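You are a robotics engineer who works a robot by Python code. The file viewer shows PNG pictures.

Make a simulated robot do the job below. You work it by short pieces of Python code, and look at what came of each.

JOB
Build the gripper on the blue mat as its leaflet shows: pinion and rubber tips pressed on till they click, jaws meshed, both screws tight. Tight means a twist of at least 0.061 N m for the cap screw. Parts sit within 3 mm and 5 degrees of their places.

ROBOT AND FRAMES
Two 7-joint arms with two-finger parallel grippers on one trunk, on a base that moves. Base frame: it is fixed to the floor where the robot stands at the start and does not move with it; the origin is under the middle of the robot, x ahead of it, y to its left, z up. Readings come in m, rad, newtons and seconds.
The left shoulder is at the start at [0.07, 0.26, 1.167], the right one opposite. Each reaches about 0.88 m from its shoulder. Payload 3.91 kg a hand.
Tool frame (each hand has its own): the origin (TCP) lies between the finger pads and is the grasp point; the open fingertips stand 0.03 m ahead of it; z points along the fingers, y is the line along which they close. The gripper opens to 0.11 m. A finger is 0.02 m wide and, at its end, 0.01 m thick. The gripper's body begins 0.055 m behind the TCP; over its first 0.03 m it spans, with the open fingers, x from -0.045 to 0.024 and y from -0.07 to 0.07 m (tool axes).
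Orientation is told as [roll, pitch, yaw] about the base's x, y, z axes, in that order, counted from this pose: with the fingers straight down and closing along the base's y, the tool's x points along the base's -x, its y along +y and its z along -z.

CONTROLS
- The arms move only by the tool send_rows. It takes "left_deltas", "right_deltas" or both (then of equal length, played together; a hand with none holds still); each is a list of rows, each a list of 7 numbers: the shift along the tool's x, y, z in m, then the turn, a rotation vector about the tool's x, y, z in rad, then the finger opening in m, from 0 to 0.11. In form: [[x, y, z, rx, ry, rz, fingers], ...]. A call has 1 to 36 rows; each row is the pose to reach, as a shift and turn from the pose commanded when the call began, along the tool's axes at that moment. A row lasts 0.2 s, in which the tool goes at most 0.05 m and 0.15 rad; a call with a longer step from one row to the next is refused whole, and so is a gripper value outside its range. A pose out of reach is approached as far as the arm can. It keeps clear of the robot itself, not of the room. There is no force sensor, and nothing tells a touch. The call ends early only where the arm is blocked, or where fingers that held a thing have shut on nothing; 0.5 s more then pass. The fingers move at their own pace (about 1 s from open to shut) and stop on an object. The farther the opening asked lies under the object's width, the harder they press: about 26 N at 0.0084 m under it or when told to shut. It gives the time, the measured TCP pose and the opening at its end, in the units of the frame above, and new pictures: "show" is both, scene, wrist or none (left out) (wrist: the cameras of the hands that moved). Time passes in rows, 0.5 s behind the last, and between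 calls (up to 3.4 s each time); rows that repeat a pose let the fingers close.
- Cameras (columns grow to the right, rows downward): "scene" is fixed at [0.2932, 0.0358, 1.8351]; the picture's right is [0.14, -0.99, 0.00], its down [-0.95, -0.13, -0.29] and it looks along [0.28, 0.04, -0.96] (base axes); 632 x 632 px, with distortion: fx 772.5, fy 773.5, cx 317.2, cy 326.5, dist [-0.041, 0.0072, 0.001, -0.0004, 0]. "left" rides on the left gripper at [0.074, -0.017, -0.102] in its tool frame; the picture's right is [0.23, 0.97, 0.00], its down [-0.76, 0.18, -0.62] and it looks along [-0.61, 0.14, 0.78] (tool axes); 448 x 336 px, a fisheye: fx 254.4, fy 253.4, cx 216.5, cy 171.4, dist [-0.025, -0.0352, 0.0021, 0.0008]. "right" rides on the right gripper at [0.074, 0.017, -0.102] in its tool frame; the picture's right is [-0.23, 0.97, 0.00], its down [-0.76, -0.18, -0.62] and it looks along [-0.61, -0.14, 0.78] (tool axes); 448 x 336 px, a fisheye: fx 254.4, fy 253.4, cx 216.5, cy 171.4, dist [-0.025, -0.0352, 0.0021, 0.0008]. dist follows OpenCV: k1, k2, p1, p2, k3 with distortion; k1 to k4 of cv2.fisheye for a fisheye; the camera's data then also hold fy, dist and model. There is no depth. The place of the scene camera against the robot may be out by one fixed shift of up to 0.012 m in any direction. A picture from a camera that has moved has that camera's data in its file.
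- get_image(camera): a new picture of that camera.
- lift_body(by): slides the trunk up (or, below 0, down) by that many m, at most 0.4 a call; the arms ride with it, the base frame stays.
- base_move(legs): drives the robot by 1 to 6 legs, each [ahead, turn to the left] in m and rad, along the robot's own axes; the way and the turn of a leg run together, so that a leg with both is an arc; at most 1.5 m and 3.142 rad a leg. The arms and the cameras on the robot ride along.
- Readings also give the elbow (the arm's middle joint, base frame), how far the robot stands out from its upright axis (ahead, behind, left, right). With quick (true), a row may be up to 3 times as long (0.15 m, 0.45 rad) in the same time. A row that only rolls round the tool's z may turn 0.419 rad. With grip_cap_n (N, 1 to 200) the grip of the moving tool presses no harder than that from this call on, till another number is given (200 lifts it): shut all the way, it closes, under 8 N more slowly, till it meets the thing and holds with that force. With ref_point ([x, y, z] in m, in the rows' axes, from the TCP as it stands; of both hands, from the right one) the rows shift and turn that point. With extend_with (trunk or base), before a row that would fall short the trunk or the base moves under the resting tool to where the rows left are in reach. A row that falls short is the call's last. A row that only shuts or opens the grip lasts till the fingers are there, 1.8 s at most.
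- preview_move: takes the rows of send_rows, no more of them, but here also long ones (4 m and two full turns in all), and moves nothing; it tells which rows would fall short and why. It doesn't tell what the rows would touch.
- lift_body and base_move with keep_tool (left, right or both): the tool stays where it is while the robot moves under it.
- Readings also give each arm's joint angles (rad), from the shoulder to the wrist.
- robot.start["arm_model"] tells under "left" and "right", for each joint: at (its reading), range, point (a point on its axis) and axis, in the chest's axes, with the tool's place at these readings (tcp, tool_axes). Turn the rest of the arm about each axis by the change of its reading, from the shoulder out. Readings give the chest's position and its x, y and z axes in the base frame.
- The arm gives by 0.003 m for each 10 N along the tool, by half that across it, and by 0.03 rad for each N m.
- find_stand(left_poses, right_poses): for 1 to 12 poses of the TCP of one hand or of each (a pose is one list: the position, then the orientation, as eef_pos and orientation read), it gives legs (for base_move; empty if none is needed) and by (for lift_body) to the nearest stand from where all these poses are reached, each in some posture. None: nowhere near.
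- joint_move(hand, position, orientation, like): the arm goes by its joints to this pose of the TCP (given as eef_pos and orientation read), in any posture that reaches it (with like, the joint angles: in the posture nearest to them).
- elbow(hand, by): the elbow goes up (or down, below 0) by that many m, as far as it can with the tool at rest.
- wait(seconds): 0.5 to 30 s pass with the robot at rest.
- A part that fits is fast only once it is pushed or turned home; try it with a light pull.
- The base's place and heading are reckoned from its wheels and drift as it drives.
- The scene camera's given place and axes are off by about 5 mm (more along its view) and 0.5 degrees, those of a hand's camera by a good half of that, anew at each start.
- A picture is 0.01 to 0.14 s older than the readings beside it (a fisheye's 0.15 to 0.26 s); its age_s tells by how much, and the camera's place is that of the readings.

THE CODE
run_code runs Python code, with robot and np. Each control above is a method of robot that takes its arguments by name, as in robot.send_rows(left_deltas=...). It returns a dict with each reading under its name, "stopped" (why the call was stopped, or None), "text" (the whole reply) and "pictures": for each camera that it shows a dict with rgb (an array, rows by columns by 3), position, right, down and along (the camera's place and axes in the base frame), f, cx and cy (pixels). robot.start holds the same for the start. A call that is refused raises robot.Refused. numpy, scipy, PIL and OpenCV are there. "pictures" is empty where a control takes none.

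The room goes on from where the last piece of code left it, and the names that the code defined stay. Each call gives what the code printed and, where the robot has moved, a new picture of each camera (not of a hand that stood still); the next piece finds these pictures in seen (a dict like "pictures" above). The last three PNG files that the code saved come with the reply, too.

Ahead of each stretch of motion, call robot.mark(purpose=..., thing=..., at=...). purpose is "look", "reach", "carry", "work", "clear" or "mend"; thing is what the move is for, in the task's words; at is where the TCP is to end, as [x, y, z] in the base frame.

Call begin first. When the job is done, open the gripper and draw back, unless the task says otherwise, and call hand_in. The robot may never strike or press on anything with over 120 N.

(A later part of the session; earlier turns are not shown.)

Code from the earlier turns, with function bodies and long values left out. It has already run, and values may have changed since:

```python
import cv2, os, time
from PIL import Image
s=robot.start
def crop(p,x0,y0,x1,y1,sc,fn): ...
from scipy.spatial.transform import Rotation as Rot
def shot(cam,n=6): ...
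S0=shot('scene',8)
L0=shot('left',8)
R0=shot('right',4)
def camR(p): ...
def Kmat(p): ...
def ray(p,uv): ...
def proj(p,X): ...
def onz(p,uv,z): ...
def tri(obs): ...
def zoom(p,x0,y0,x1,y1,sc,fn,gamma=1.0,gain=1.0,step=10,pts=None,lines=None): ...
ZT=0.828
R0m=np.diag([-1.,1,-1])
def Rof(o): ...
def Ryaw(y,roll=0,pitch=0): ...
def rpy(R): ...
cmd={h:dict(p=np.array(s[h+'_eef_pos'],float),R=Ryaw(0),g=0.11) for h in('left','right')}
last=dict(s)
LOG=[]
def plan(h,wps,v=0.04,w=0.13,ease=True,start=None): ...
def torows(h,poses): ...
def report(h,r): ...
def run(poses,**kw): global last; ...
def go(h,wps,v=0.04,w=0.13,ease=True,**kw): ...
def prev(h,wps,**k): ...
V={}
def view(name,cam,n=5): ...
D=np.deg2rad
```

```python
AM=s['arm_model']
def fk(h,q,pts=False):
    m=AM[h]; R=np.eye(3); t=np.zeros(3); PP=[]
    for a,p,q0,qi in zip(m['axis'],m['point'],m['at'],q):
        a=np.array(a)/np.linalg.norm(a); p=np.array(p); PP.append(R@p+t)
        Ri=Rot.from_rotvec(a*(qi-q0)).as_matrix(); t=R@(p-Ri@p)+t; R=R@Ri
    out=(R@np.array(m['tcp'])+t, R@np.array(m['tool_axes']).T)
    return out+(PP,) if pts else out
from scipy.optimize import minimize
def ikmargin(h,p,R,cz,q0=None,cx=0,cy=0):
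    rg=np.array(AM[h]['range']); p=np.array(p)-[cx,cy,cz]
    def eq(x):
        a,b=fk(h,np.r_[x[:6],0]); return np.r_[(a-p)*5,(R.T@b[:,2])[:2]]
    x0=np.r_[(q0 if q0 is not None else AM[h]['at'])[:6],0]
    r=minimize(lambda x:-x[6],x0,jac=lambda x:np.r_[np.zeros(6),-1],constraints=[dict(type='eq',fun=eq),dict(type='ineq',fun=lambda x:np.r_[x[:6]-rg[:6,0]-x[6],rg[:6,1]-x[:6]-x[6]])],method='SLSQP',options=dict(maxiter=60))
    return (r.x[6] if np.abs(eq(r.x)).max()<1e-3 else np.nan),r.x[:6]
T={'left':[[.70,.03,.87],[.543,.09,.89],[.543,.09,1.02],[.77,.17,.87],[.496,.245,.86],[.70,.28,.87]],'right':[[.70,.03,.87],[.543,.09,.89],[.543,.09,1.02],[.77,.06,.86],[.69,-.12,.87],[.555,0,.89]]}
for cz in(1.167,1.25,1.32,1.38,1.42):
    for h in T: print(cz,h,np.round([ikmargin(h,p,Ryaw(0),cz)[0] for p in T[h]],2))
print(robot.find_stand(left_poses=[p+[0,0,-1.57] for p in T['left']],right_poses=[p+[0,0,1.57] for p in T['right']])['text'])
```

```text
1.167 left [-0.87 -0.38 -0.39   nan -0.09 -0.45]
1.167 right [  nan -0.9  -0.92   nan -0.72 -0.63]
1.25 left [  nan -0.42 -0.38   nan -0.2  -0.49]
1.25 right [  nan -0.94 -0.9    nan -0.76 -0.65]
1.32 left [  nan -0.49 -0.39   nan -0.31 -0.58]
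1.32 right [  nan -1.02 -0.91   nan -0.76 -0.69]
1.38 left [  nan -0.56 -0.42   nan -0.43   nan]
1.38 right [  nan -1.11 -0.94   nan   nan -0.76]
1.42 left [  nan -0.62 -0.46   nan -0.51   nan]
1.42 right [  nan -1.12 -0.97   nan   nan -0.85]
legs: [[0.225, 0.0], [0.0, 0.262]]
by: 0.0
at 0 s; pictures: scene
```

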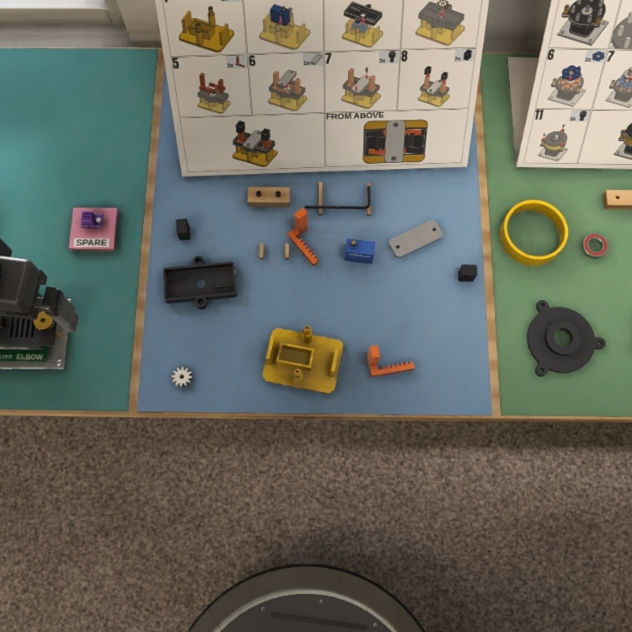

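```python
def rodr(a,t):
    K=np.array([[0,-a[2],a[1]],[a[2],0,-a[0]],[-a[1],a[0],0]]); return np.eye(3)+np.sin(t)*K+(1-np.cos(t))*K@K
AMn={h:dict(ax=[np.array(a)/np.linalg.norm(a) for a in AM[h]['axis']],pt=np.array(AM[h]['point']),at=np.array(AM[h]['at']),tcp=np.array(AM[h]['tcp']),T=np.array(AM[h]['tool_axes']).T) for h in AM}
def fk(h,q,pts=False):
    m=AMn[h]; R=np.eye(3); t=np.zeros(3); PP=[]
    for a,p,q0,qi in zip(m['ax'],m['pt'],m['at'],q):
        PP.append(R@p+t); Ri=rodr(a,qi-q0); t=R@(p-Ri@p)+t; R=R@Ri
    out=(R@m['tcp']+t, R@m['T'])
    return out+(PP,) if pts else out
for h in AM: print(h,fk(h,np.zeros(7),True))
rng=np.random.default_rng(0)
def families(h,p,cz,cx,n=14):
    rg=np.array(AM[h]['range']); out=[]
    for i in range(n):
        m,q=ikmargin(h,p,Ryaw(0),cz,q0=rng.uniform(rg[:,0],rg[:,1]),cx=cx)
        if np.isfinite(m) and m>-.3 and fk(h,np.r_[q,0])[1][2,2]<0 and not any(np.abs(q-o[1]).max()<.1 for o in out): out.append((m,q))
    return sorted(out,key=lambda o:-o[0])
t0=time.time()
for cz in(1.167,1.35):
  for p in([.543,.09,.89],[.70,.03,.87]):
    for m,q in families('left',p,cz,.17,24): print(cz,p,round(m,2),np.round(q,2),'elbow',fk('left',np.r_[q,0],True)[2][3]+[.17,0,cz])
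print(time.time()-t0)
```

```text
left (array([ 0.0701,  0.2602, -0.878 ]), array([[-1.    ,  0.0001,  0.0003],
       [ 0.0001,  1.    , -0.    ],
       [-0.0003, -0.    , -1.    ]]), [array([0.0698, 0.1878, 0.0001]), array([0.0698, 0.2602, 0.0001]), array([ 0.0699,  0.2602, -0.1134]), array([ 0.1009,  0.2602, -0.3783]), array([ 0.07  ,  0.2602, -0.6104]), array([ 0.07  ,  0.2602, -0.688 ]), array([ 0.0701,  0.2602, -0.743 ])])
right (array([ 0.07  , -0.2602, -0.8779]), array([[-1.    , -0.    ,  0.0001],
       [ 0.    ,  1.    , -0.    ],
       [-0.0001, -0.    , -1.    ]]), [array([ 0.0698, -0.1877,  0.0001]), array([ 0.0698, -0.2601,  0.0001]), array([ 0.0699, -0.2601, -0.1134]), array([ 0.1009, -0.2602, -0.3783]), array([ 0.0699, -0.2602, -0.6104]), array([ 0.07  , -0.2602, -0.6879]), array([ 0.07  , -0.2602, -0.7429])])
1.35 [0.543, 0.09, 0.89] 0.42 [ 1.41  0.13 -2.15  1.91 -1.05 -0.34] elbow [0.6108 0.2826 1.2728]
5.985211610794067
at 0 s; pictures: none, as the robot has not moved
```

```python
def axes0(h):
    m=AMn[h]; R=np.eye(3); A=[]
    for a,q0 in zip(m['ax'],m['at']): A.append(R@a); R=R@rodr(a,-q0)
    return np.round(A)
A0={h:axes0(h) for h in AM}; print(A0)
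wrap=lambda a:(a+np.pi)%(2*np.pi)-np.pi
def ikall(h,p,R,cz,cx=0,cy=0,hd=0,n=72):
    Rz=rodr([0,0,1],hd); p=Rz.T@(np.array(p)-[cx,cy,cz]); R=Rz.T@R
    A=A0[h]; S=np.array([.0698,.2602 if h=='left' else -.2602,0]); W=p-R[:,2]*.19-S; d=np.linalg.norm(W)
    e=np.array([.031,0,-.3783]); f=np.array([-.031,0,-.3097])
    qs=np.linspace(0.19,2.9,200); ds=[np.linalg.norm(e+rodr(A[3],q)@f) for q in qs] if 'DS' not in globals() else DS
    globals()['DS']=ds
    if d>ds[0]: return np.zeros((0,9))
    q4=np.interp(-d,-np.array(ds),qs); R4=rodr(A[3],q4); w0=e+R4@f
    Ra=Rot.align_vectors([W/d],[w0/np.linalg.norm(w0)])[0]
    psi=np.linspace(-np.pi,np.pi,n,endpoint=False); Rs=Rot.from_rotvec(np.outer(psi,W/d))*Ra
    E=Rs.as_euler('YXZ'); Wr=((Rs*Rot.from_matrix(R4)).inv()*Rot.from_matrix(R@R0m)).as_euler('ZYZ')
    rg=np.array(AM[h]['range']); out=[]
    for E_ in(E,np.c_[E[:,0]+np.pi,np.pi-E[:,1],E[:,2]+np.pi]):
        for W_ in(Wr,np.c_[Wr[:,0]+np.pi,-Wr[:,1],Wr[:,2]+np.pi]):
            q=wrap(np.c_[E_*[A[0][1],A[1][0],A[2][2]],np.full(n,q4),W_*[A[4][2],A[5][1],A[6][2]]])
            m=np.minimum(q-rg[:,0],rg[:,1]-q)[:,:6].min(1); out.append(np.c_[q,m,psi])
    return np.vstack(out)
def best(h,p,cz,cx=0,cy=0,hd=0,R=None,sg=0):
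    o=ikall(h,p,Ryaw(0) if R is None else R,cz,cx,cy,hd)
    if sg and len(o): o=o[o[:,5]*sg>0]
    return o[np.argmax(o[:,7])] if len(o) else np.full(9,np.nan)
print(best('left',s['left_eef_pos'],1.167,sg=1))
for cx in(.12,.2,.27):
 for cz in(1.167,1.25,1.32,1.40):
  for h in T: print(cx,cz,h[0],'q6>0',np.round([best(h,p,cz,cx,0.01,.15,sg=1)[7] for p in T[h]],2),'q6<0',np.round([best(h,p,cz,cx,0.01,.15,sg=-1)[7] for p in T[h]],2))
```

```text
{'left': array([[ 0., -1.,  0.],
       [ 1.,  0.,  0.],
       [-0., -0.,  1.],
       [-0., -1., -0.],
       [ 1., -0.,  0.],
       [ 0., -1.,  0.],
       [-0.,  0.,  1.]]), 'right': array([[ 0., -1.,  0.],
       [-1.,  0., -0.],
       [ 0., -0., -1.],
       [-0., -1.,  0.],
       [-1.,  0., -0.],
       [-0., -1.,  0.],
       [ 0., -0., -1.]])}
[ 2.0655  1.0571 -2.0138  1.8889  0.      1.4943 -2.3716  0.5129  1.6581]
0.12 1.167 l q6>0 [0.35 0.57 0.55 0.52 0.29 0.7 ] q6<0 [0.35 0.57 0.55 0.52 0.29 0.7 ]
0.12 1.167 r q6>0 [0.67 0.56 0.56 0.52 0.7  0.46] q6<0 [0.67 0.56 0.56 0.52 0.7  0.46]
0.12 1.25 l q6>0 [0.31 0.63 0.55 0.46 0.41 0.76] q6<0 [0.31 0.63 0.55 0.46 0.41 0.76]
0.12 1.25 r q6>0 [0.66 0.56 0.56 0.46 0.75 0.55] q6<0 [0.66 0.56 0.56 0.46 0.75 0.55]
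0.12 1.32 l q6>0 [0.25 0.63 0.59 0.34 0.56 0.79] q6<0 [0.25 0.63 0.59 0.34 0.56 0.79]
0.12 1.32 r q6>0 [0.62 0.55 0.56 0.36 0.81 0.68] q6<0 [0.62 0.55 0.56 0.36 0.81 0.68]
0.12 1.4 l q6>0 [ nan 0.61 0.63  nan 0.77 0.68] q6<0 [ nan 0.61 0.63  nan 0.77 0.68]
0.12 1.4 r q6>0 [0.52 0.53 0.56  nan 0.9  0.74] q6<0 [0.52 0.53 0.56  nan 0.9  0.74]
0.2 1.167 l q6>0 [0.46 0.32 0.3  0.68 0.04 0.71] q6<0 [0.46 0.32 0.3  0.68 0.04 0.71]
0.2 1.167 r q6>0 [0.7  0.45 0.43 0.62 0.46 0.25] q6<0 [0.7  0.45 0.43 0.62 0.46 0.25]
0.2 1.25 l q6>0 [0.44 0.42 0.29 0.66 0.18 0.73] q6<0 [0.44 0.42 0.29 0.66 0.18 0.73]
0.2 1.25 r q6>0 [0.7  0.51 0.43 0.59 0.57 0.35] q6<0 [0.7  0.51 0.43 0.59 0.57 0.35]
0.2 1.32 l q6>0 [0.41 0.55 0.34 0.61 0.34 0.81] q6<0 [0.41 0.55 0.34 0.61 0.34 0.81]
0.2 1.32 r q6>0 [0.68 0.52 0.47 0.54 0.7  0.48] q6<0 [0.68 0.52 0.47 0.54 0.7  0.48]
0.2 1.4 l q6>0 [0.34 0.66 0.45 0.51 0.56 0.87] q6<0 [0.34 0.66 0.45 0.51 0.56 0.87]
0.2 1.4 r q6>0 [0.63 0.53 0.51 0.44 0.84 0.67] q6<0 [0.63 0.53 0.51 0.44 0.84 0.67]
0.27 1.167 l q6>0 [ 0.49  0.13  0.1   0.69 -0.16  0.46] q6<0 [ 0.49  0.13  0.1   0.69 -0.16  0.46]
0.27 1.167 r q6>0 [0.53 0.33 0.3  0.64 0.24 0.1 ] q6<0 [0.53 0.33 0.3  0.64 0.24 0.1 ]
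0.27 1.25 l q6>0 [0.49 0.24 0.1  0.73 0.01 0.57] q6<0 [0.49 0.24 0.1  0.73 0.01 0.57]
0.27 1.25 r q6>0 [0.63 0.42 0.3  0.63 0.35 0.21] q6<0 [0.63 0.42 0.3  0.63 0.35 0.21]
0.27 1.32 l q6>0 [0.48 0.37 0.15 0.73 0.19 0.7 ] q6<0 [0.48 0.37 0.15 0.73 0.19 0.7 ]
0.27 1.32 r q6>0 [0.68 0.46 0.35 0.61 0.49 0.34] q6<0 [0.68 0.46 0.35 0.61 0.49 0.34]
0.27 1.4 l q6>0 [0.44 0.57 0.27 0.67 0.42 0.84] q6<0 [0.44 0.57 0.27 0.67 0.42 0.84]
0.27 1.4 r q6>0 [0.67 0.49 0.44 0.54 0.7  0.54] q6<0 [0.67 0.49 0.44 0.54 0.7  0.54]
at 0 s; pictures: none, as the robot has not moved
```

```python
def ikall(h,p,R,cz,cx=0,cy=0,hd=0,n=147):
    Rz=rodr([0,0,1],hd); p=Rz.T@(np.array(p)-[cx,cy,cz]); R=Rz.T@R@R0m
    A=A0[h]; S=np.array([.0698,.2602 if h=='left' else -.2602,0]); W=p+R[:,2]*.19-S; d=np.linalg.norm(W); Wt=R.T@W
    e=np.array([.031,0,-.3783]); f=np.array([-.031,0,-.2321]); g=np.array([0,0,-.0776]); rg=np.array(AM[h]['range']); out=[]
    for q5 in np.linspace(-1.46,1.46,n):
        R5=rodr(A[4],q5); u=f+R5@g
        a=e@(u-A[3]*(A[3]@u)); b=e@np.cross(A[3],u); c=(d*d-e@e-u@u)/2/np.hypot(a,b)
        if abs(c)>1: continue
        q4=np.arctan2(b,a)+np.arccos(c); R4=rodr(A[3],q4); w=(R4@R5).T@(e+R4@u)
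        a=w[2]; b=-np.cross(A[5],w)[2]; c=Wt[2]/np.hypot(a,b)
        if abs(c)>1: continue
        for sg in(1,-1):
            q6=np.arctan2(b,a)+sg*np.arccos(c); R6=rodr(A[5],q6); w6=R6.T@w
            q7=(np.arctan2(w6[1],w6[0])-np.arctan2(Wt[1],Wt[0]))*A[6][2]
            M=R@(R4@R5@R6@rodr(A[6],q7)).T
            E=np.array([np.arctan2(M[0,2],M[2,2]),np.arcsin(np.clip(-M[1,2],-1,1)),np.arctan2(M[1,0],M[1,1])])
            for k,E_ in enumerate((E,np.r_[E[0]+np.pi,np.pi-E[1],E[2]+np.pi])):
                q=wrap(np.r_[E_*[A[0][1],A[1][0],A[2][2]],q4,q5,q6,q7])
                out.append(np.r_[q,np.minimum(q-rg[:,0],rg[:,1]-q)[:6].min(),k])
    return np.array(out).reshape(-1,9)
def best(h,p,cz,cx=0,cy=0,hd=0,R=None,k=None):
    o=ikall(h,p,Ryaw(0) if R is None else R,cz,cx,cy,hd)
    if k is not None and len(o): o=o[o[:,8]==k]
    return o[np.argmax(o[:,7])] if len(o) else np.full(9,np.nan)
print(best('left',s['left_eef_pos'],1.167,k=1),best('left',s['left_eef_pos'],1.167,k=0))
for cx in(.12,.18,.24):
 for cz in(1.167,1.25,1.32,1.40):
  for h in T: print(cx,cz,h[0],'k0',np.round([best(h,p,cz,cx,0.01,.15,k=0)[7] for p in T[h]],2),'k1',np.round([best(h,p,cz,cx,0.01,.15,k=1)[7] for p in T[h]],2))
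```

```text
[-0.8106  2.3873  0.8291  1.8071 -1.28    0.4724  2.4901  0.1784  1.    ] [ 2.3632 -0.1867  2.344   1.8578  0.8     0.5931  3.1161  0.2148  0.    ]
0.12 1.167 l k0 [0.06 0.39 0.43 0.19 0.31 0.39] k1 [-1.93 -0.53 -0.51 -2.32 -0.18 -0.31]
0.12 1.167 r k0 [0.41 0.33 0.36 0.21 0.4  0.47] k1 [-0.49 -1.47 -1.5  -2.24 -0.17 -0.37]
0.12 1.25 l k0 [0.03 0.37 0.4  0.22 0.41 0.41] k1 [-1.99 -0.54 -0.52 -2.32 -0.28 -0.38]
0.12 1.25 r k0 [0.41 0.31 0.34 0.21 0.43 0.44] k1 [-0.52 -1.49 -1.5  -2.28 -0.26 -0.42]
0.12 1.32 l k0 [0.05 0.37 0.39 0.19 0.43 0.45] k1 [-2.09 -0.59 -0.53 -2.39 -0.38 -0.47]
0.12 1.32 r k0 [0.39 0.31 0.32 0.19 0.47 0.43] k1 [-0.63 -1.55 -1.47 -2.34 -0.36 -0.48]
0.12 1.4 l k0 [ nan 0.37 0.37  nan 0.49 0.46] k1 [  nan -0.81 -0.55   nan -0.51 -0.64]
0.12 1.4 r k0 [0.33 0.31 0.31  nan 0.52 0.45] k1 [-2.18 -1.66 -1.51   nan -0.5  -0.57]
0.18 1.167 l k0 [0.2  0.38 0.38 0.39 0.1  0.41] k1 [-1.69 -0.54 -0.5  -0.54 -0.19 -0.21]
0.18 1.167 r k0 [0.44 0.28 0.34 0.34 0.41 0.31] k1 [-0.44 -1.32 -1.37 -1.96 -0.14 -0.43]
0.18 1.25 l k0 [0.18 0.36 0.38 0.37 0.24 0.43] k1 [-1.73 -0.54 -0.53 -2.07 -0.3  -0.3 ]
0.18 1.25 r k0 [0.44 0.27 0.3  0.32 0.43 0.42] k1 [-0.48 -1.34 -1.38 -2.   -0.23 -0.46]
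0.18 1.32 l k0 [0.16 0.36 0.37 0.32 0.41 0.47] k1 [-1.81 -0.6  -0.54 -2.16 -0.36 -0.39]
0.18 1.32 r k0 [0.43 0.27 0.27 0.27 0.46 0.41] k1 [-0.55 -1.41 -1.31 -2.1  -0.33 -0.51]
0.18 1.4 l k0 [0.12 0.38 0.36 0.27 0.47 0.51] k1 [-1.97 -0.78 -0.56 -2.33 -0.35 -0.52]
0.18 1.4 r k0 [0.41 0.29 0.26 0.23 0.51 0.43] k1 [-0.77 -1.52 -1.36 -2.28 -0.47 -0.63]
0.24 1.167 l k0 [ 0.25  0.21  0.18  0.43 -0.08  0.41] k1 [-1.52 -0.85 -0.53 -0.42 -0.25 -0.15]
0.24 1.167 r k0 [0.45 0.2  0.28 0.39 0.35 0.15] k1 [-0.44 -1.22 -1.32 -0.53 -0.13 -0.54]
0.24 1.25 l k0 [0.24 0.31 0.18 0.43 0.07 0.43] k1 [-1.56 -1.04 -0.78 -0.47 -0.27 -0.24]
0.24 1.25 r k0 [0.44 0.19 0.23 0.37 0.41 0.27] k1 [-0.48 -1.2  -1.33 -0.56 -0.24 -0.54]
0.24 1.32 l k0 [0.23 0.32 0.24 0.45 0.26 0.46] k1 [-1.63 -0.72 -0.9  -0.53 -0.15 -0.34]
0.24 1.32 r k0 [0.43 0.2  0.2  0.36 0.44 0.36] k1 [-0.54 -1.28 -1.18 -1.88 -0.34 -0.6 ]
0.24 1.4 l k0 [0.22 0.36 0.31 0.41 0.45 0.51] k1 [-1.75 -0.56 -1.1  -0.76 -0.19 -0.48]
0.24 1.4 r k0 [0.43 0.23 0.19 0.31 0.5  0.39] k1 [-0.72 -1.4  -1.22 -2.01 -0.47 -0.5 ]
at 0 s; pictures: none, as the robot has not moved
```

```python
st=(1.23,.15,.011,.15)
for h in T:
    for p in T[h]+[[.55,.36 if h=='left' else -.25,1.05]]:
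        o=ikall(h,p,Ryaw(0),*st); o=o[(o[:,7]>0.05)&(o[:,8]==0)]
        print(h,p)
        for sg in(1,-1):
            oo=o[o[:,2]*sg>0]
            if len(oo):
                q=oo[np.argmax(oo[:,7])]; print('    ',np.round(q[:8],2),'elbow',np.round(fk(h,q[:7],True)[2][3],2))
```

```text
left [0.7, 0.03, 0.87]
     [ 1.49 -0.27 -1.85  0.9  -1.32  0.09  2.62  0.13] elbow [ 0.42  0.13 -0.04]
left [0.543, 0.09, 0.89]
     [ 1.71 -0.03 -2.04  1.92 -1.08 -0.03 -2.95  0.37] elbow [0.45 0.22 0.04]
left [0.543, 0.09, 1.02]
     [ 2.04  0.01 -1.94  2.04 -1.04  0.26 -2.85  0.41] elbow [0.41 0.23 0.16]
left [0.77, 0.17, 0.87]
     [ 0.99 -0.25  0.14  0.65 -1.3  -1.83  1.27  0.16] elbow [ 0.39  0.17 -0.18]
     [ 1.55 -0.12 -2.09  0.75 -1.18  0.35  2.37  0.28] elbow [ 0.44  0.19 -0.02]
left [0.496, 0.245, 0.86]
     [ 1.59  0.41 -2.06  2.21 -1.16 -0.27 -3.12  0.3 ] elbow [ 0.43  0.39 -0.01]
left [0.7, 0.28, 0.87]
     [ 1.66  0.28 -2.15  1.39 -1.04  0.18  2.56  0.42] elbow [0.44 0.34 0.02]
left [0.55, 0.36, 1.05]
     [ 2.22  0.67 -2.22  2.16 -1.12  0.29  2.81  0.34] elbow [0.33 0.48 0.17]
right [0.7, 0.03, 0.87]
     [ 1.66  0.04 -2.12  1.41 -1.04  0.17  3.11  0.43] elbow [ 0.45 -0.25  0.02]
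right [0.543, 0.09, 0.89]
     [ 1.66 -0.11 -1.96  1.82 -1.16 -0.01 -2.66  0.29] elbow [ 0.44 -0.19  0.02]
right [0.543, 0.09, 1.02]
     [ 1.99 -0.07 -1.87  1.93 -1.12  0.28 -2.56  0.33] elbow [ 0.42 -0.2   0.14]
right [0.77, 0.06, 0.86]
     [ 0.95 -0.29  0.14  0.69 -1.34 -1.86  1.63  0.11] elbow [ 0.38 -0.16 -0.19]
     [ 1.53 -0.13 -2.06  0.81 -1.18  0.29  2.73  0.27] elbow [ 0.44 -0.18 -0.03]
right [0.69, -0.12, 0.87]
     [ 1.69  0.43 -2.14  1.74 -1.04  0.02  3.01  0.43] elbow [ 0.42 -0.39  0.02]
right [0.555, 0, 0.89]
     [ 1.75  0.08 -2.11  2.04 -1.02 -0.07 -2.67  0.45] elbow [ 0.45 -0.26  0.05]
right [0.55, -0.25, 1.05]
at 0 s; pictures: none, as the robot has not moved
```

```python
print('nut',tri([(S0,(42,320)),(L0,(234.5,102))]))
print('purple',tri([(S0,(93,219)),(L0,(198,178))]))
print('cover h1',tri([(S0,(397.3,246.3)),(R0,(422.3,182.5))]),tri([(S0,(433.7,229)),(R0,(404.5,198.7))]))
print('mat corner R',tri([(S0,(491,415.5)),(R0,(390,99))]))
print('mat corner L',tri([(S0,(137.5,412)),(L0,(153,9))]))
zoom(R0,0,0,448,336,3,'a.png',gamma=.9,step=20)
zoom(S0,0,190,140,420,4,'b.png',gamma=.7,step=20)
```

```text
nut (array([0.5166, 0.4039, 0.9398]), [array([0.97, 2.37]), array([0.87, 3.26])])
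purple (array([0.6918, 0.4019, 0.8478]), [array([3.69, 3.59]), array([2.68, 3.45])])
cover h1 (array([ 0.7417, -0.0221,  0.7914]), [array([ 1.66, -2.23]), array([ 0.56, -1.52])]) (array([ 0.7777, -0.0736,  0.7926]), [array([ 2.82, -3.24]), array([ 1.02, -2.31])])
mat corner R (array([ 0.514 , -0.177 ,  0.7837]), [array([ 1.25, -2.68]), array([ 0.35, -2.23])])
mat corner L (array([0.4449, 0.2932, 0.8354]), [array([ 1.26, -3.49]), array([ 1.47, -3.38])])
at 0 s; pictures: a.png, b.png
```

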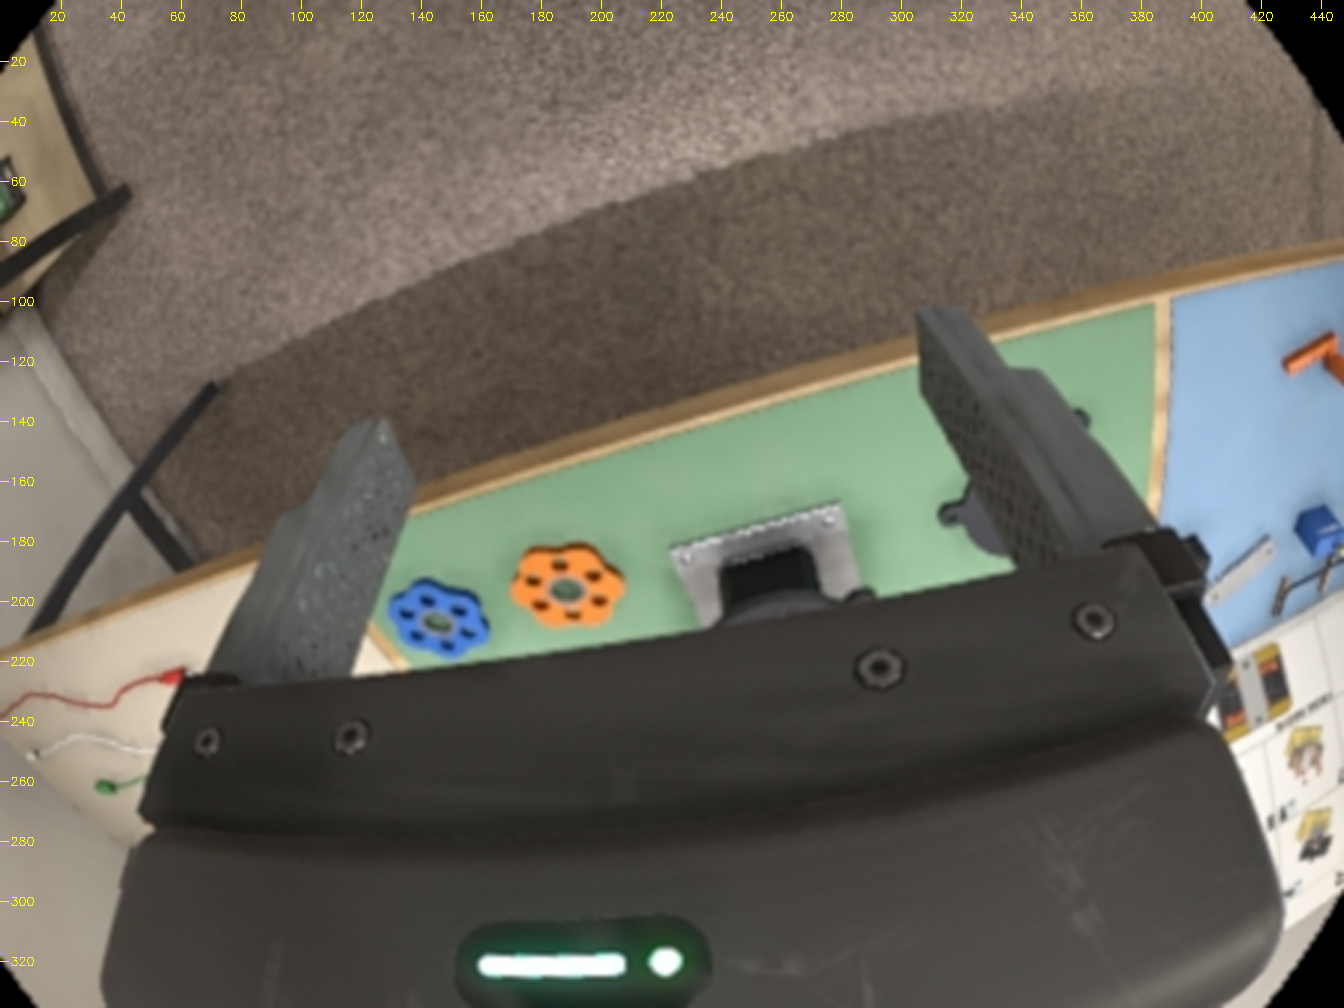

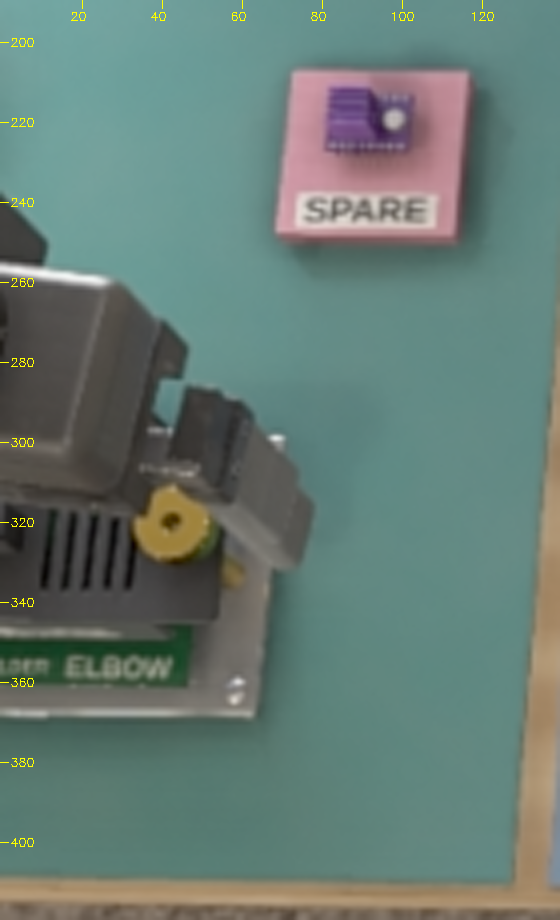

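```python
robot.mark(purpose='reach',thing='servo',at=[0.627,-0.378,1.023])
r=robot.base_move(legs=[[0.15,0.15]]); last=r
print(r['text'])
def sync(h,r=None):
    r=r or last; cmd[h]=dict(p=np.array(r[h+'_eef_pos'],float),R=Rof(r[h+'_orientation']),g=cmd[h]['g'])
sync('left');sync('right')
S1=view('S1','scene',8);L1=view('L1','left');R1=view('R1','right')
print({k:v for k,v in S1.items() if k not in('rgb','f32','read')})
zoom(S1,130,0,540,300,3,'a.png',step=20)
```

```text
t: 2.0
left_eef_pos: [0.5916, 0.4638, 1.0496]
left_orientation: [0.0, -0.002, 0.149]
left_finger_gap: 0.1101
left_joint angles: [-0.682, 2.492, 0.55, 1.838, -1.023, 0.546, 2.557]
left_elbow: [0.3633, 0.5227, 1.3913]
right_eef_pos: [0.6263, -0.3797, 1.0253]
right_orientation: [-0.001, -0.001, 0.151]
right_finger_gap: 0.1098
right_joint angles: [-0.469, 2.225, 0.374, 2.08, -1.11, 0.403, 2.452]
right_elbow: [0.4345, -0.506, 1.3688]
trunk travel left (down, up): [-0.677, 0.263]
robot x, y, heading: [0.1502, 0.0118, 0.148]
stands out: [0.557, 0.284, 0.559, 0.638]
chest position: [0.1505, 0.01, 1.1672]
chest axes: [[0.9888, 0.1492, 0.0008], [-0.1492, 0.9888, 0.0], [-0.0008, -0.0001, 1.0]]
{'position': array([0.2932, 0.0358, 1.8351]), 'right': array([ 0.138 , -0.9904,  0.    ]), 'down': array([-0.9492, -0.1323, -0.2855]), 'along': array([ 0.2828,  0.0394, -0.9584]), 'f': 772.5, 'cx': 317.2, 'cy': 326.5, 'fy': 773.5, 'dist': array([-0.041 ,  0.0072,  0.001 , -0.0004,  0.    ]), 'model': 'radial', 'age_s': 0.071, 'cam': 'scene', 'name': 'S1'}
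at 2 s; pictures: scene, right, left, a.png
```

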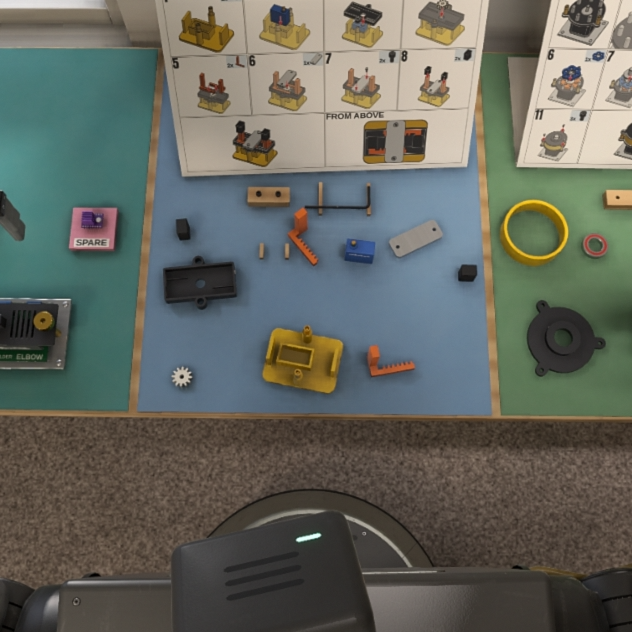

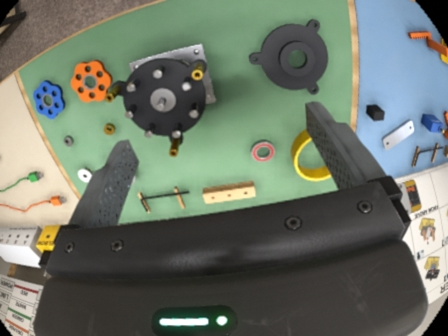

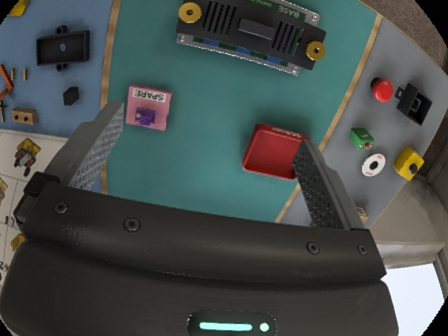

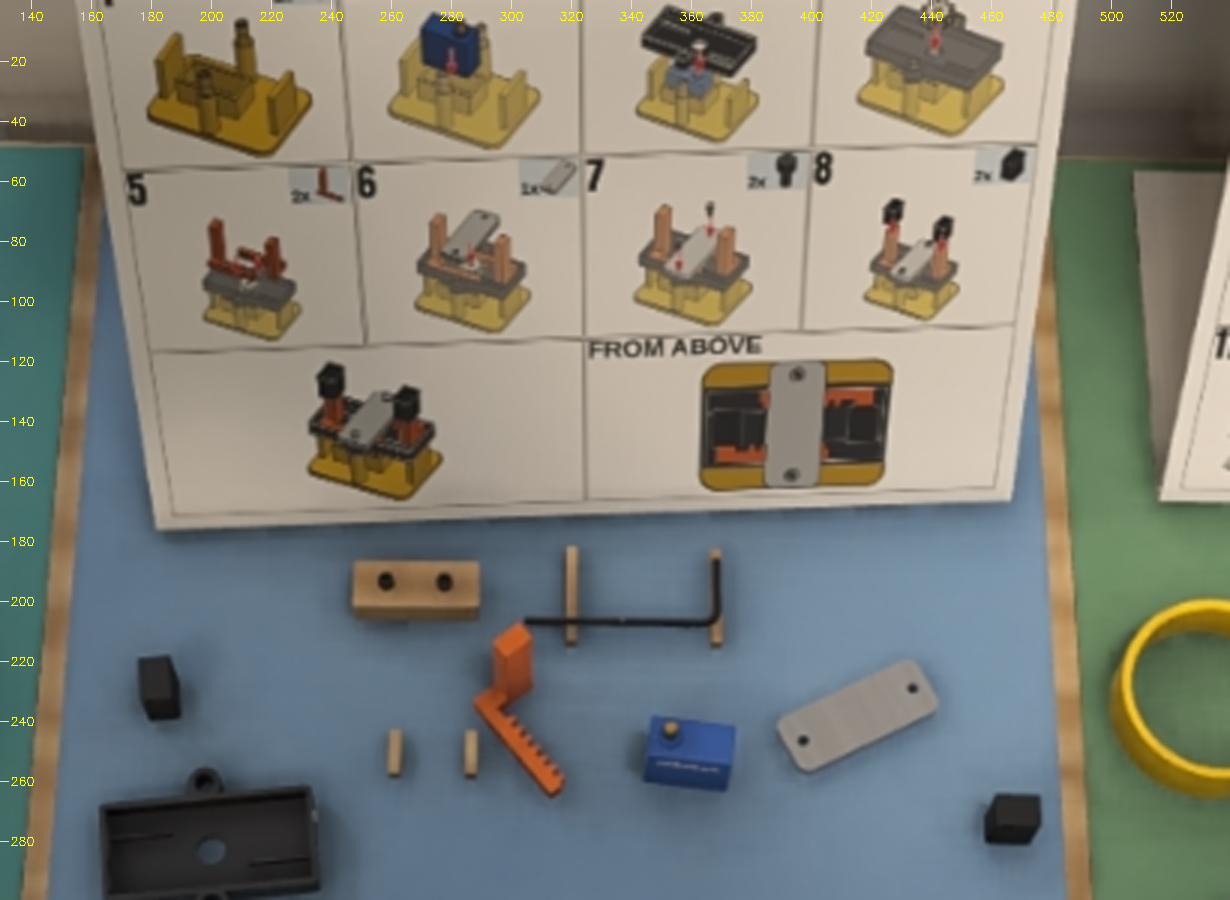

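```python
def stand(): 
    c=last['chest position']; return (c[2],c[0],c[1],last['robot x, y, heading'][2])
P=[0.62,-0.13,1.02]; Y=D(91)
q=best('right',P,*stand(),R=Ryaw(Y),k=0); print(q)
robot.mark(purpose='reach',thing='servo',at=P)
r=robot.joint_move(hand='right',position=P,orientation=[0,0,float(Y)],like=[float(x) for x in q[:7]]); last=r
print(r['text'])
cmd['right']=dict(p=np.array(P),R=Ryaw(Y),g=.11); report('right',r)
R2=view('R2','right'); zoom(R2,0,0,448,240,3,'a.png',step=20)
```

```text
[ 2.2362  0.4957 -2.1028  2.1538 -1.1     0.3822  1.7232  0.3595  0.    ]
t: 7.5
left_eef_pos: [0.5923, 0.4642, 1.0476]
left_orientation: [0.0, -0.002, 0.149]
left_finger_gap: 0.1101
left_joint angles: [-0.684, 2.492, 0.55, 1.838, -1.021, 0.545, 2.557]
left_elbow: [0.3633, 0.5227, 1.3913]
right_eef_pos: [0.6205, -0.1296, 1.021]
right_orientation: [-0.004, -0.001, 1.588]
right_finger_gap: 0.1098
right_joint angles: [2.204, 0.515, -2.047, 2.157, -1.152, 0.374, 1.723]
right_elbow: [0.5636, -0.3526, 1.362]
trunk travel left (down, up): [-0.677, 0.263]
robot x, y, heading: [0.1501, 0.0118, 0.148]
stands out: [0.558, 0.284, 0.559, 0.498]
chest position: [0.151, 0.01, 1.1664]
chest axes: [[0.9888, 0.1492, -0.0001], [-0.1492, 0.9888, -0.0002], [0.0001, 0.0002, 1.0]]
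right t 7.5 pos [0.6205, -0.1296, 1.021] ori [-0.004, -0.001, 1.588] gap 0.1098 | err mm [0.5 0.4 1. ] mrad [ 1.1 -4.  -0.3] | stopped: None
   q [2.204, 0.515, -2.047, 2.157, -1.152, 0.374, 1.723] chest z 1.1664
at 8 s; pictures: scene, right, a.png
```

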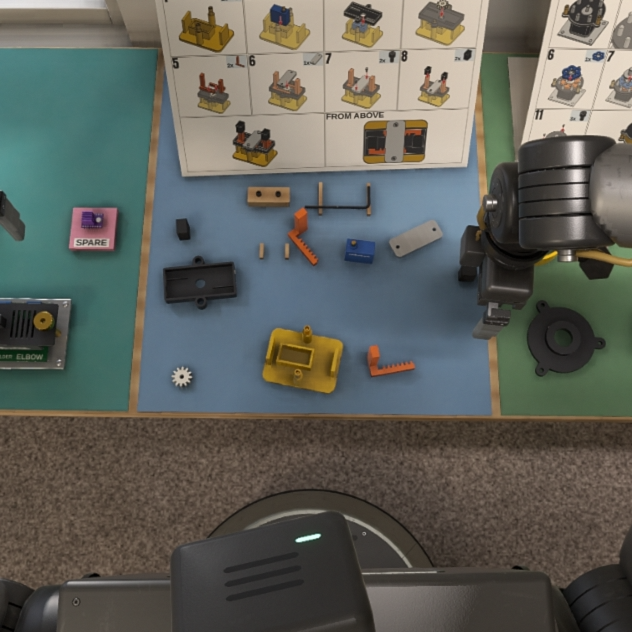

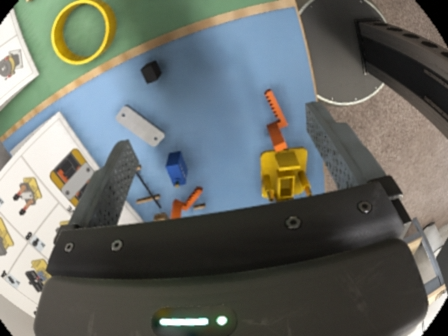

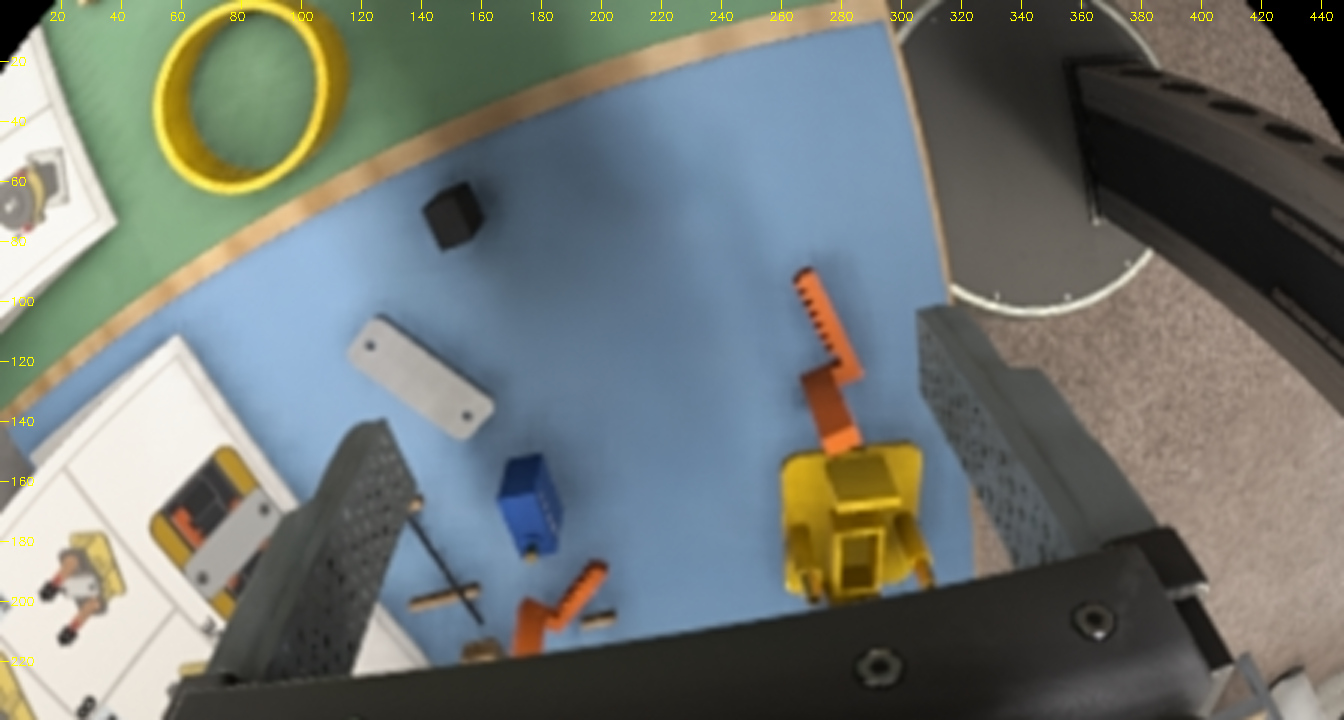

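```python
def blob(p,uv,r=3,dark=True,ch=None,it=3):
    im=p['f32'].mean(2) if ch is None else p['f32']@np.array(ch,float)
    if dark: im=-im
    u,v=uv
    for _ in range(it):
        yy,xx=np.mgrid[int(v-r-2):int(v+r+3),int(u-r-2):int(u+r+3)]; w=im[yy,xx]; d=np.hypot(xx-u,yy-v)
        bg=np.median(w[(d>r)&(d<r+1.5)]); pk=w[d<=r].max(); W=np.clip(w-(bg+.25*(pk-bg)),0,None)*(d<=r+.3)
        u=(W*xx).sum()/W.sum(); v=(W*yy).sum()/W.sum()
    return (round(float(u),2),round(float(v),2))
a=blob(R2,(155.3,138.2));b=blob(R2,(123,114.7)); print(a,b)
print(tri([(R2,a),(R0,(422.3,182.5))]),tri([(R2,b),(R0,(404.5,198.7))]))
print(tri([(R2,a),(S0,(397.3,246.3))]),tri([(R2,b),(S0,(433.7,229))]))
print('corner',tri([(R2,(294,6.5)),(R0,(390,99))]))
print('shaft',tri([(R2,(176.3,184.7)),(L0,(12.5,153))]))
zoom(R1,340,10,448,190,6,'a.png',gamma=.8); zoom(L1,0,0,130,170,6,'b.png',gamma=.6); zoom(R2,105,55,325,225,6,'c.png',gamma=.8)
```

```text
(155.24, 138.22) (122.95, 114.83)
(array([ 0.7345, -0.0348,  0.8014]), [array([0.07, 0.04]), array([-0.03,  0.03])]) (array([ 0.7681, -0.0871,  0.805 ]), [array([-0.69, -0.36]), array([ 0.33, -0.33])])
(array([ 0.7452, -0.0209,  0.7747]), [array([ 0.15, -0.06]), array([ 0.02, -0.18])]) (array([ 0.7848, -0.0727,  0.768 ]), [array([ 0.84, -0.27]), array([ 0.25, -0.94])])
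corner (array([ 0.5106, -0.1877,  0.7978]), [array([-0.39, -0.31]), array([ 0.25, -0.2 ])])
shaft (array([0.7139, 0.0246, 0.8453]), [array([-0.16,  0.13]), array([-0.01, -0.16])])
at 8 s; pictures: a.png, b.png, c.png
```

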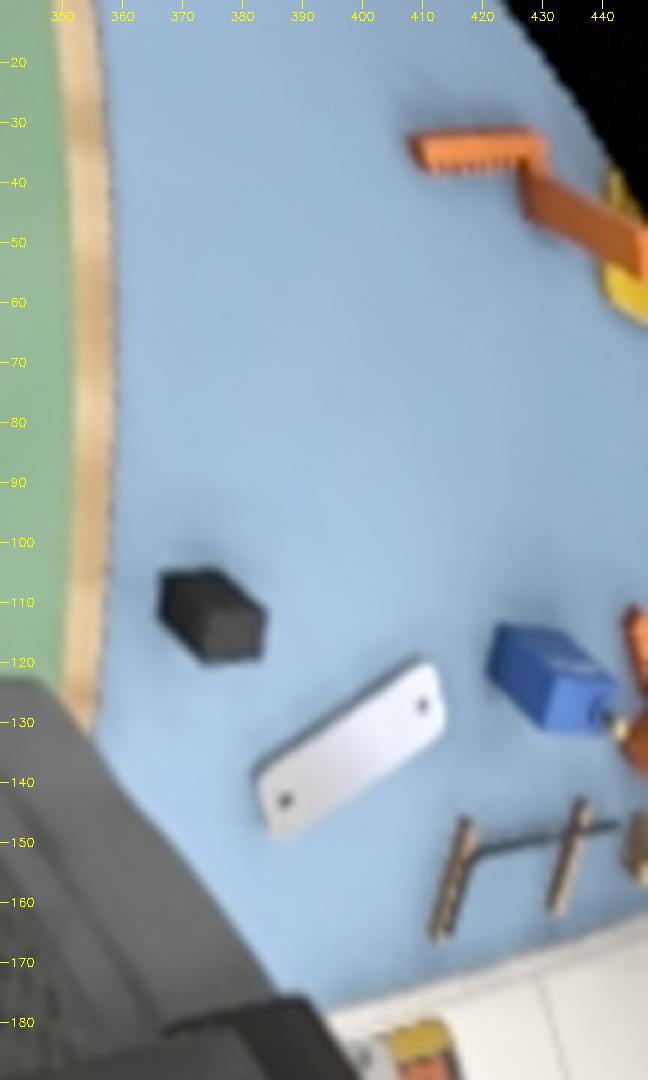

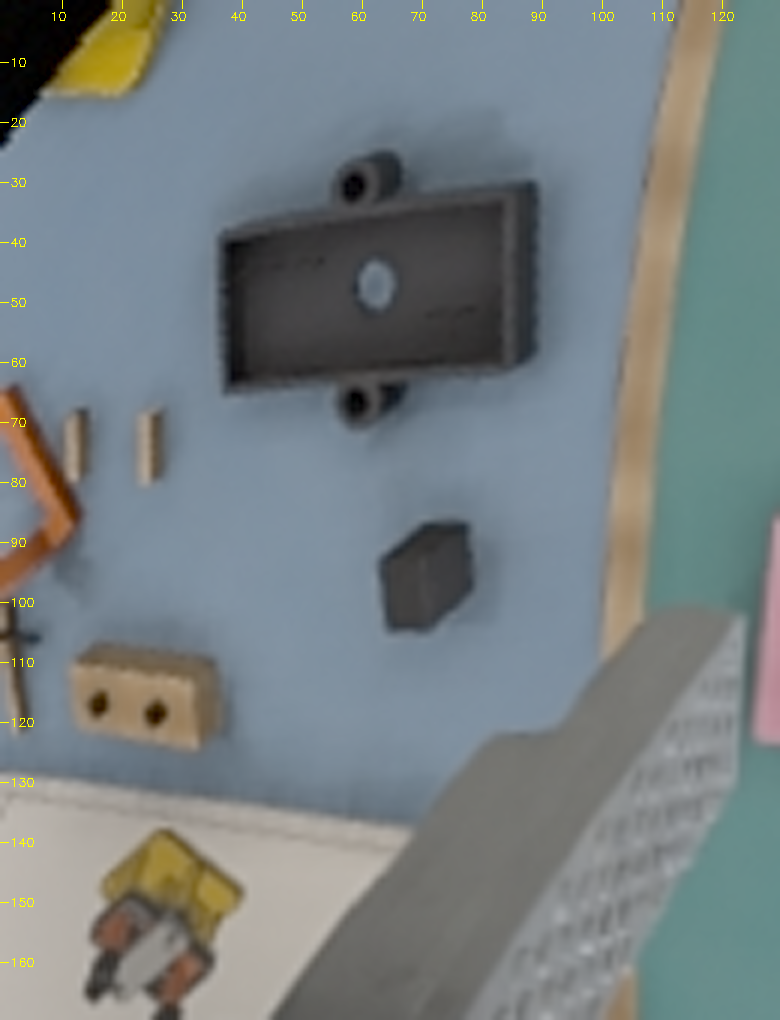

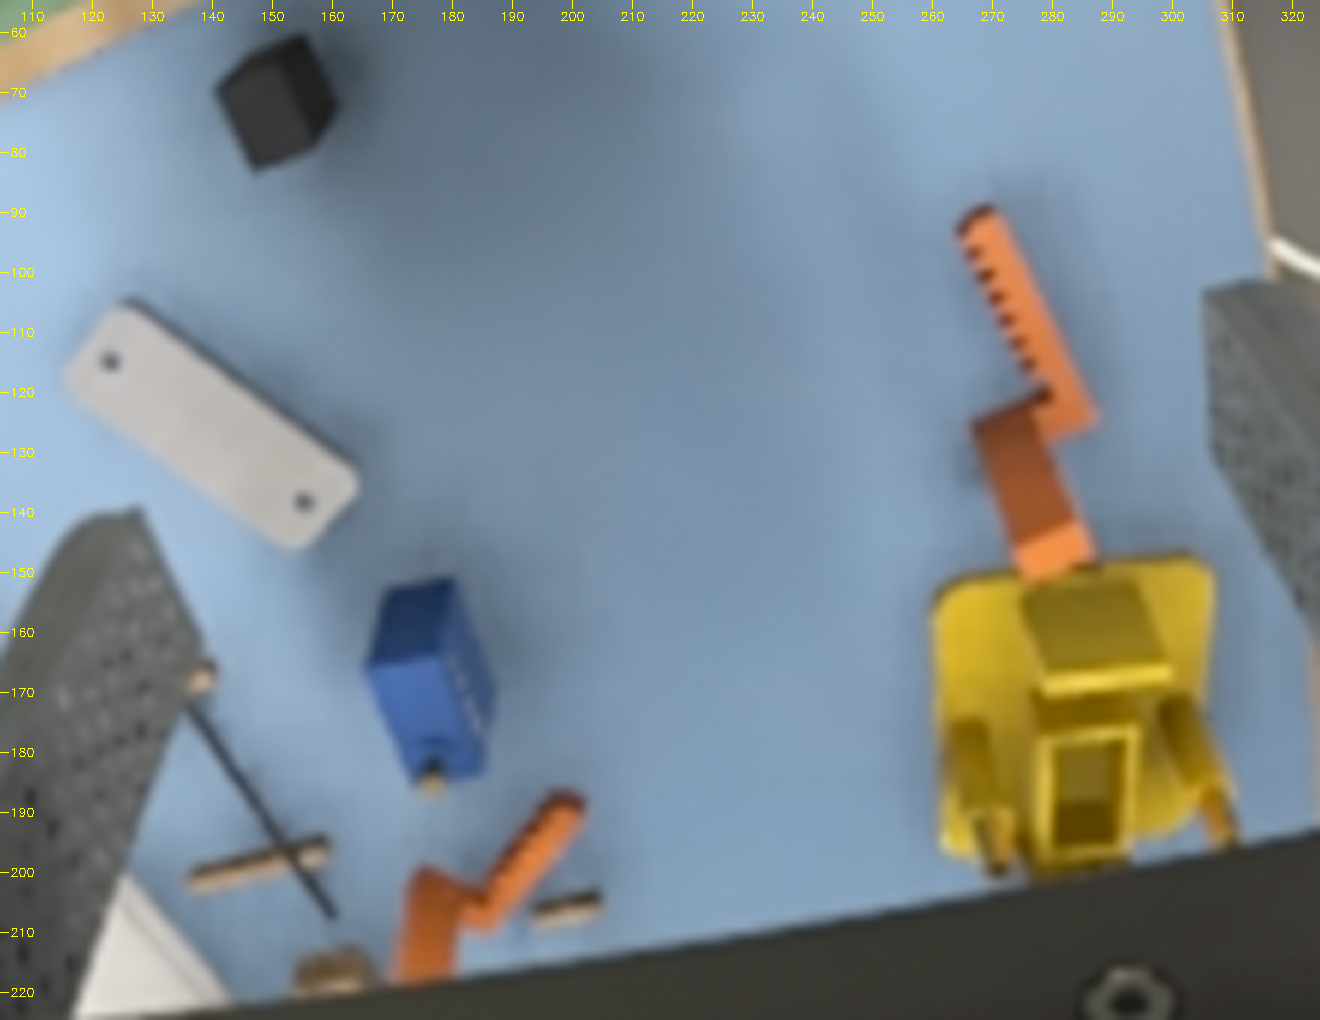

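```python
robot.mark(purpose='reach',thing='servo',at=[0.714,0.006,0.895])
go('right',[([0.66,-0.04,0.945],None,.08)]); R3=view('R3','right')
go('right',[([0.714,0.006,0.895],None,.05)]); R4=view('R4','right')
zoom(R3,60,0,400,230,4,'a.png',step=20,gamma=.8);zoom(R4,60,0,448,230,3.5,'b.png',step=20,gamma=.8)
```

```text
right t 9.2 pos [0.6615, -0.0409, 0.9448] ori [-0.001, 0.004, 1.585] gap 0.0799 | err mm [ 1.5 -0.9 -0.2] mrad [-4.  -1.1 -3.2] | stopped: None
   q [1.995, 0.258, -2.075, 1.873, -1.086, 0.279, 1.71] chest z 1.1665
right t 10.7 pos [0.7169, 0.0075, 0.8969] ori [0.004, -0.003, 1.588] gap 0.0501 | err mm [2.9 1.5 1.9] mrad [ 2.9  4.1 -0.2] | stopped: None
   q [1.861, 0.105, -2.131, 1.511, -1.056, 0.321, 1.543] chest z 1.1665
at 11 s; pictures: scene, right, a.png, b.png
```

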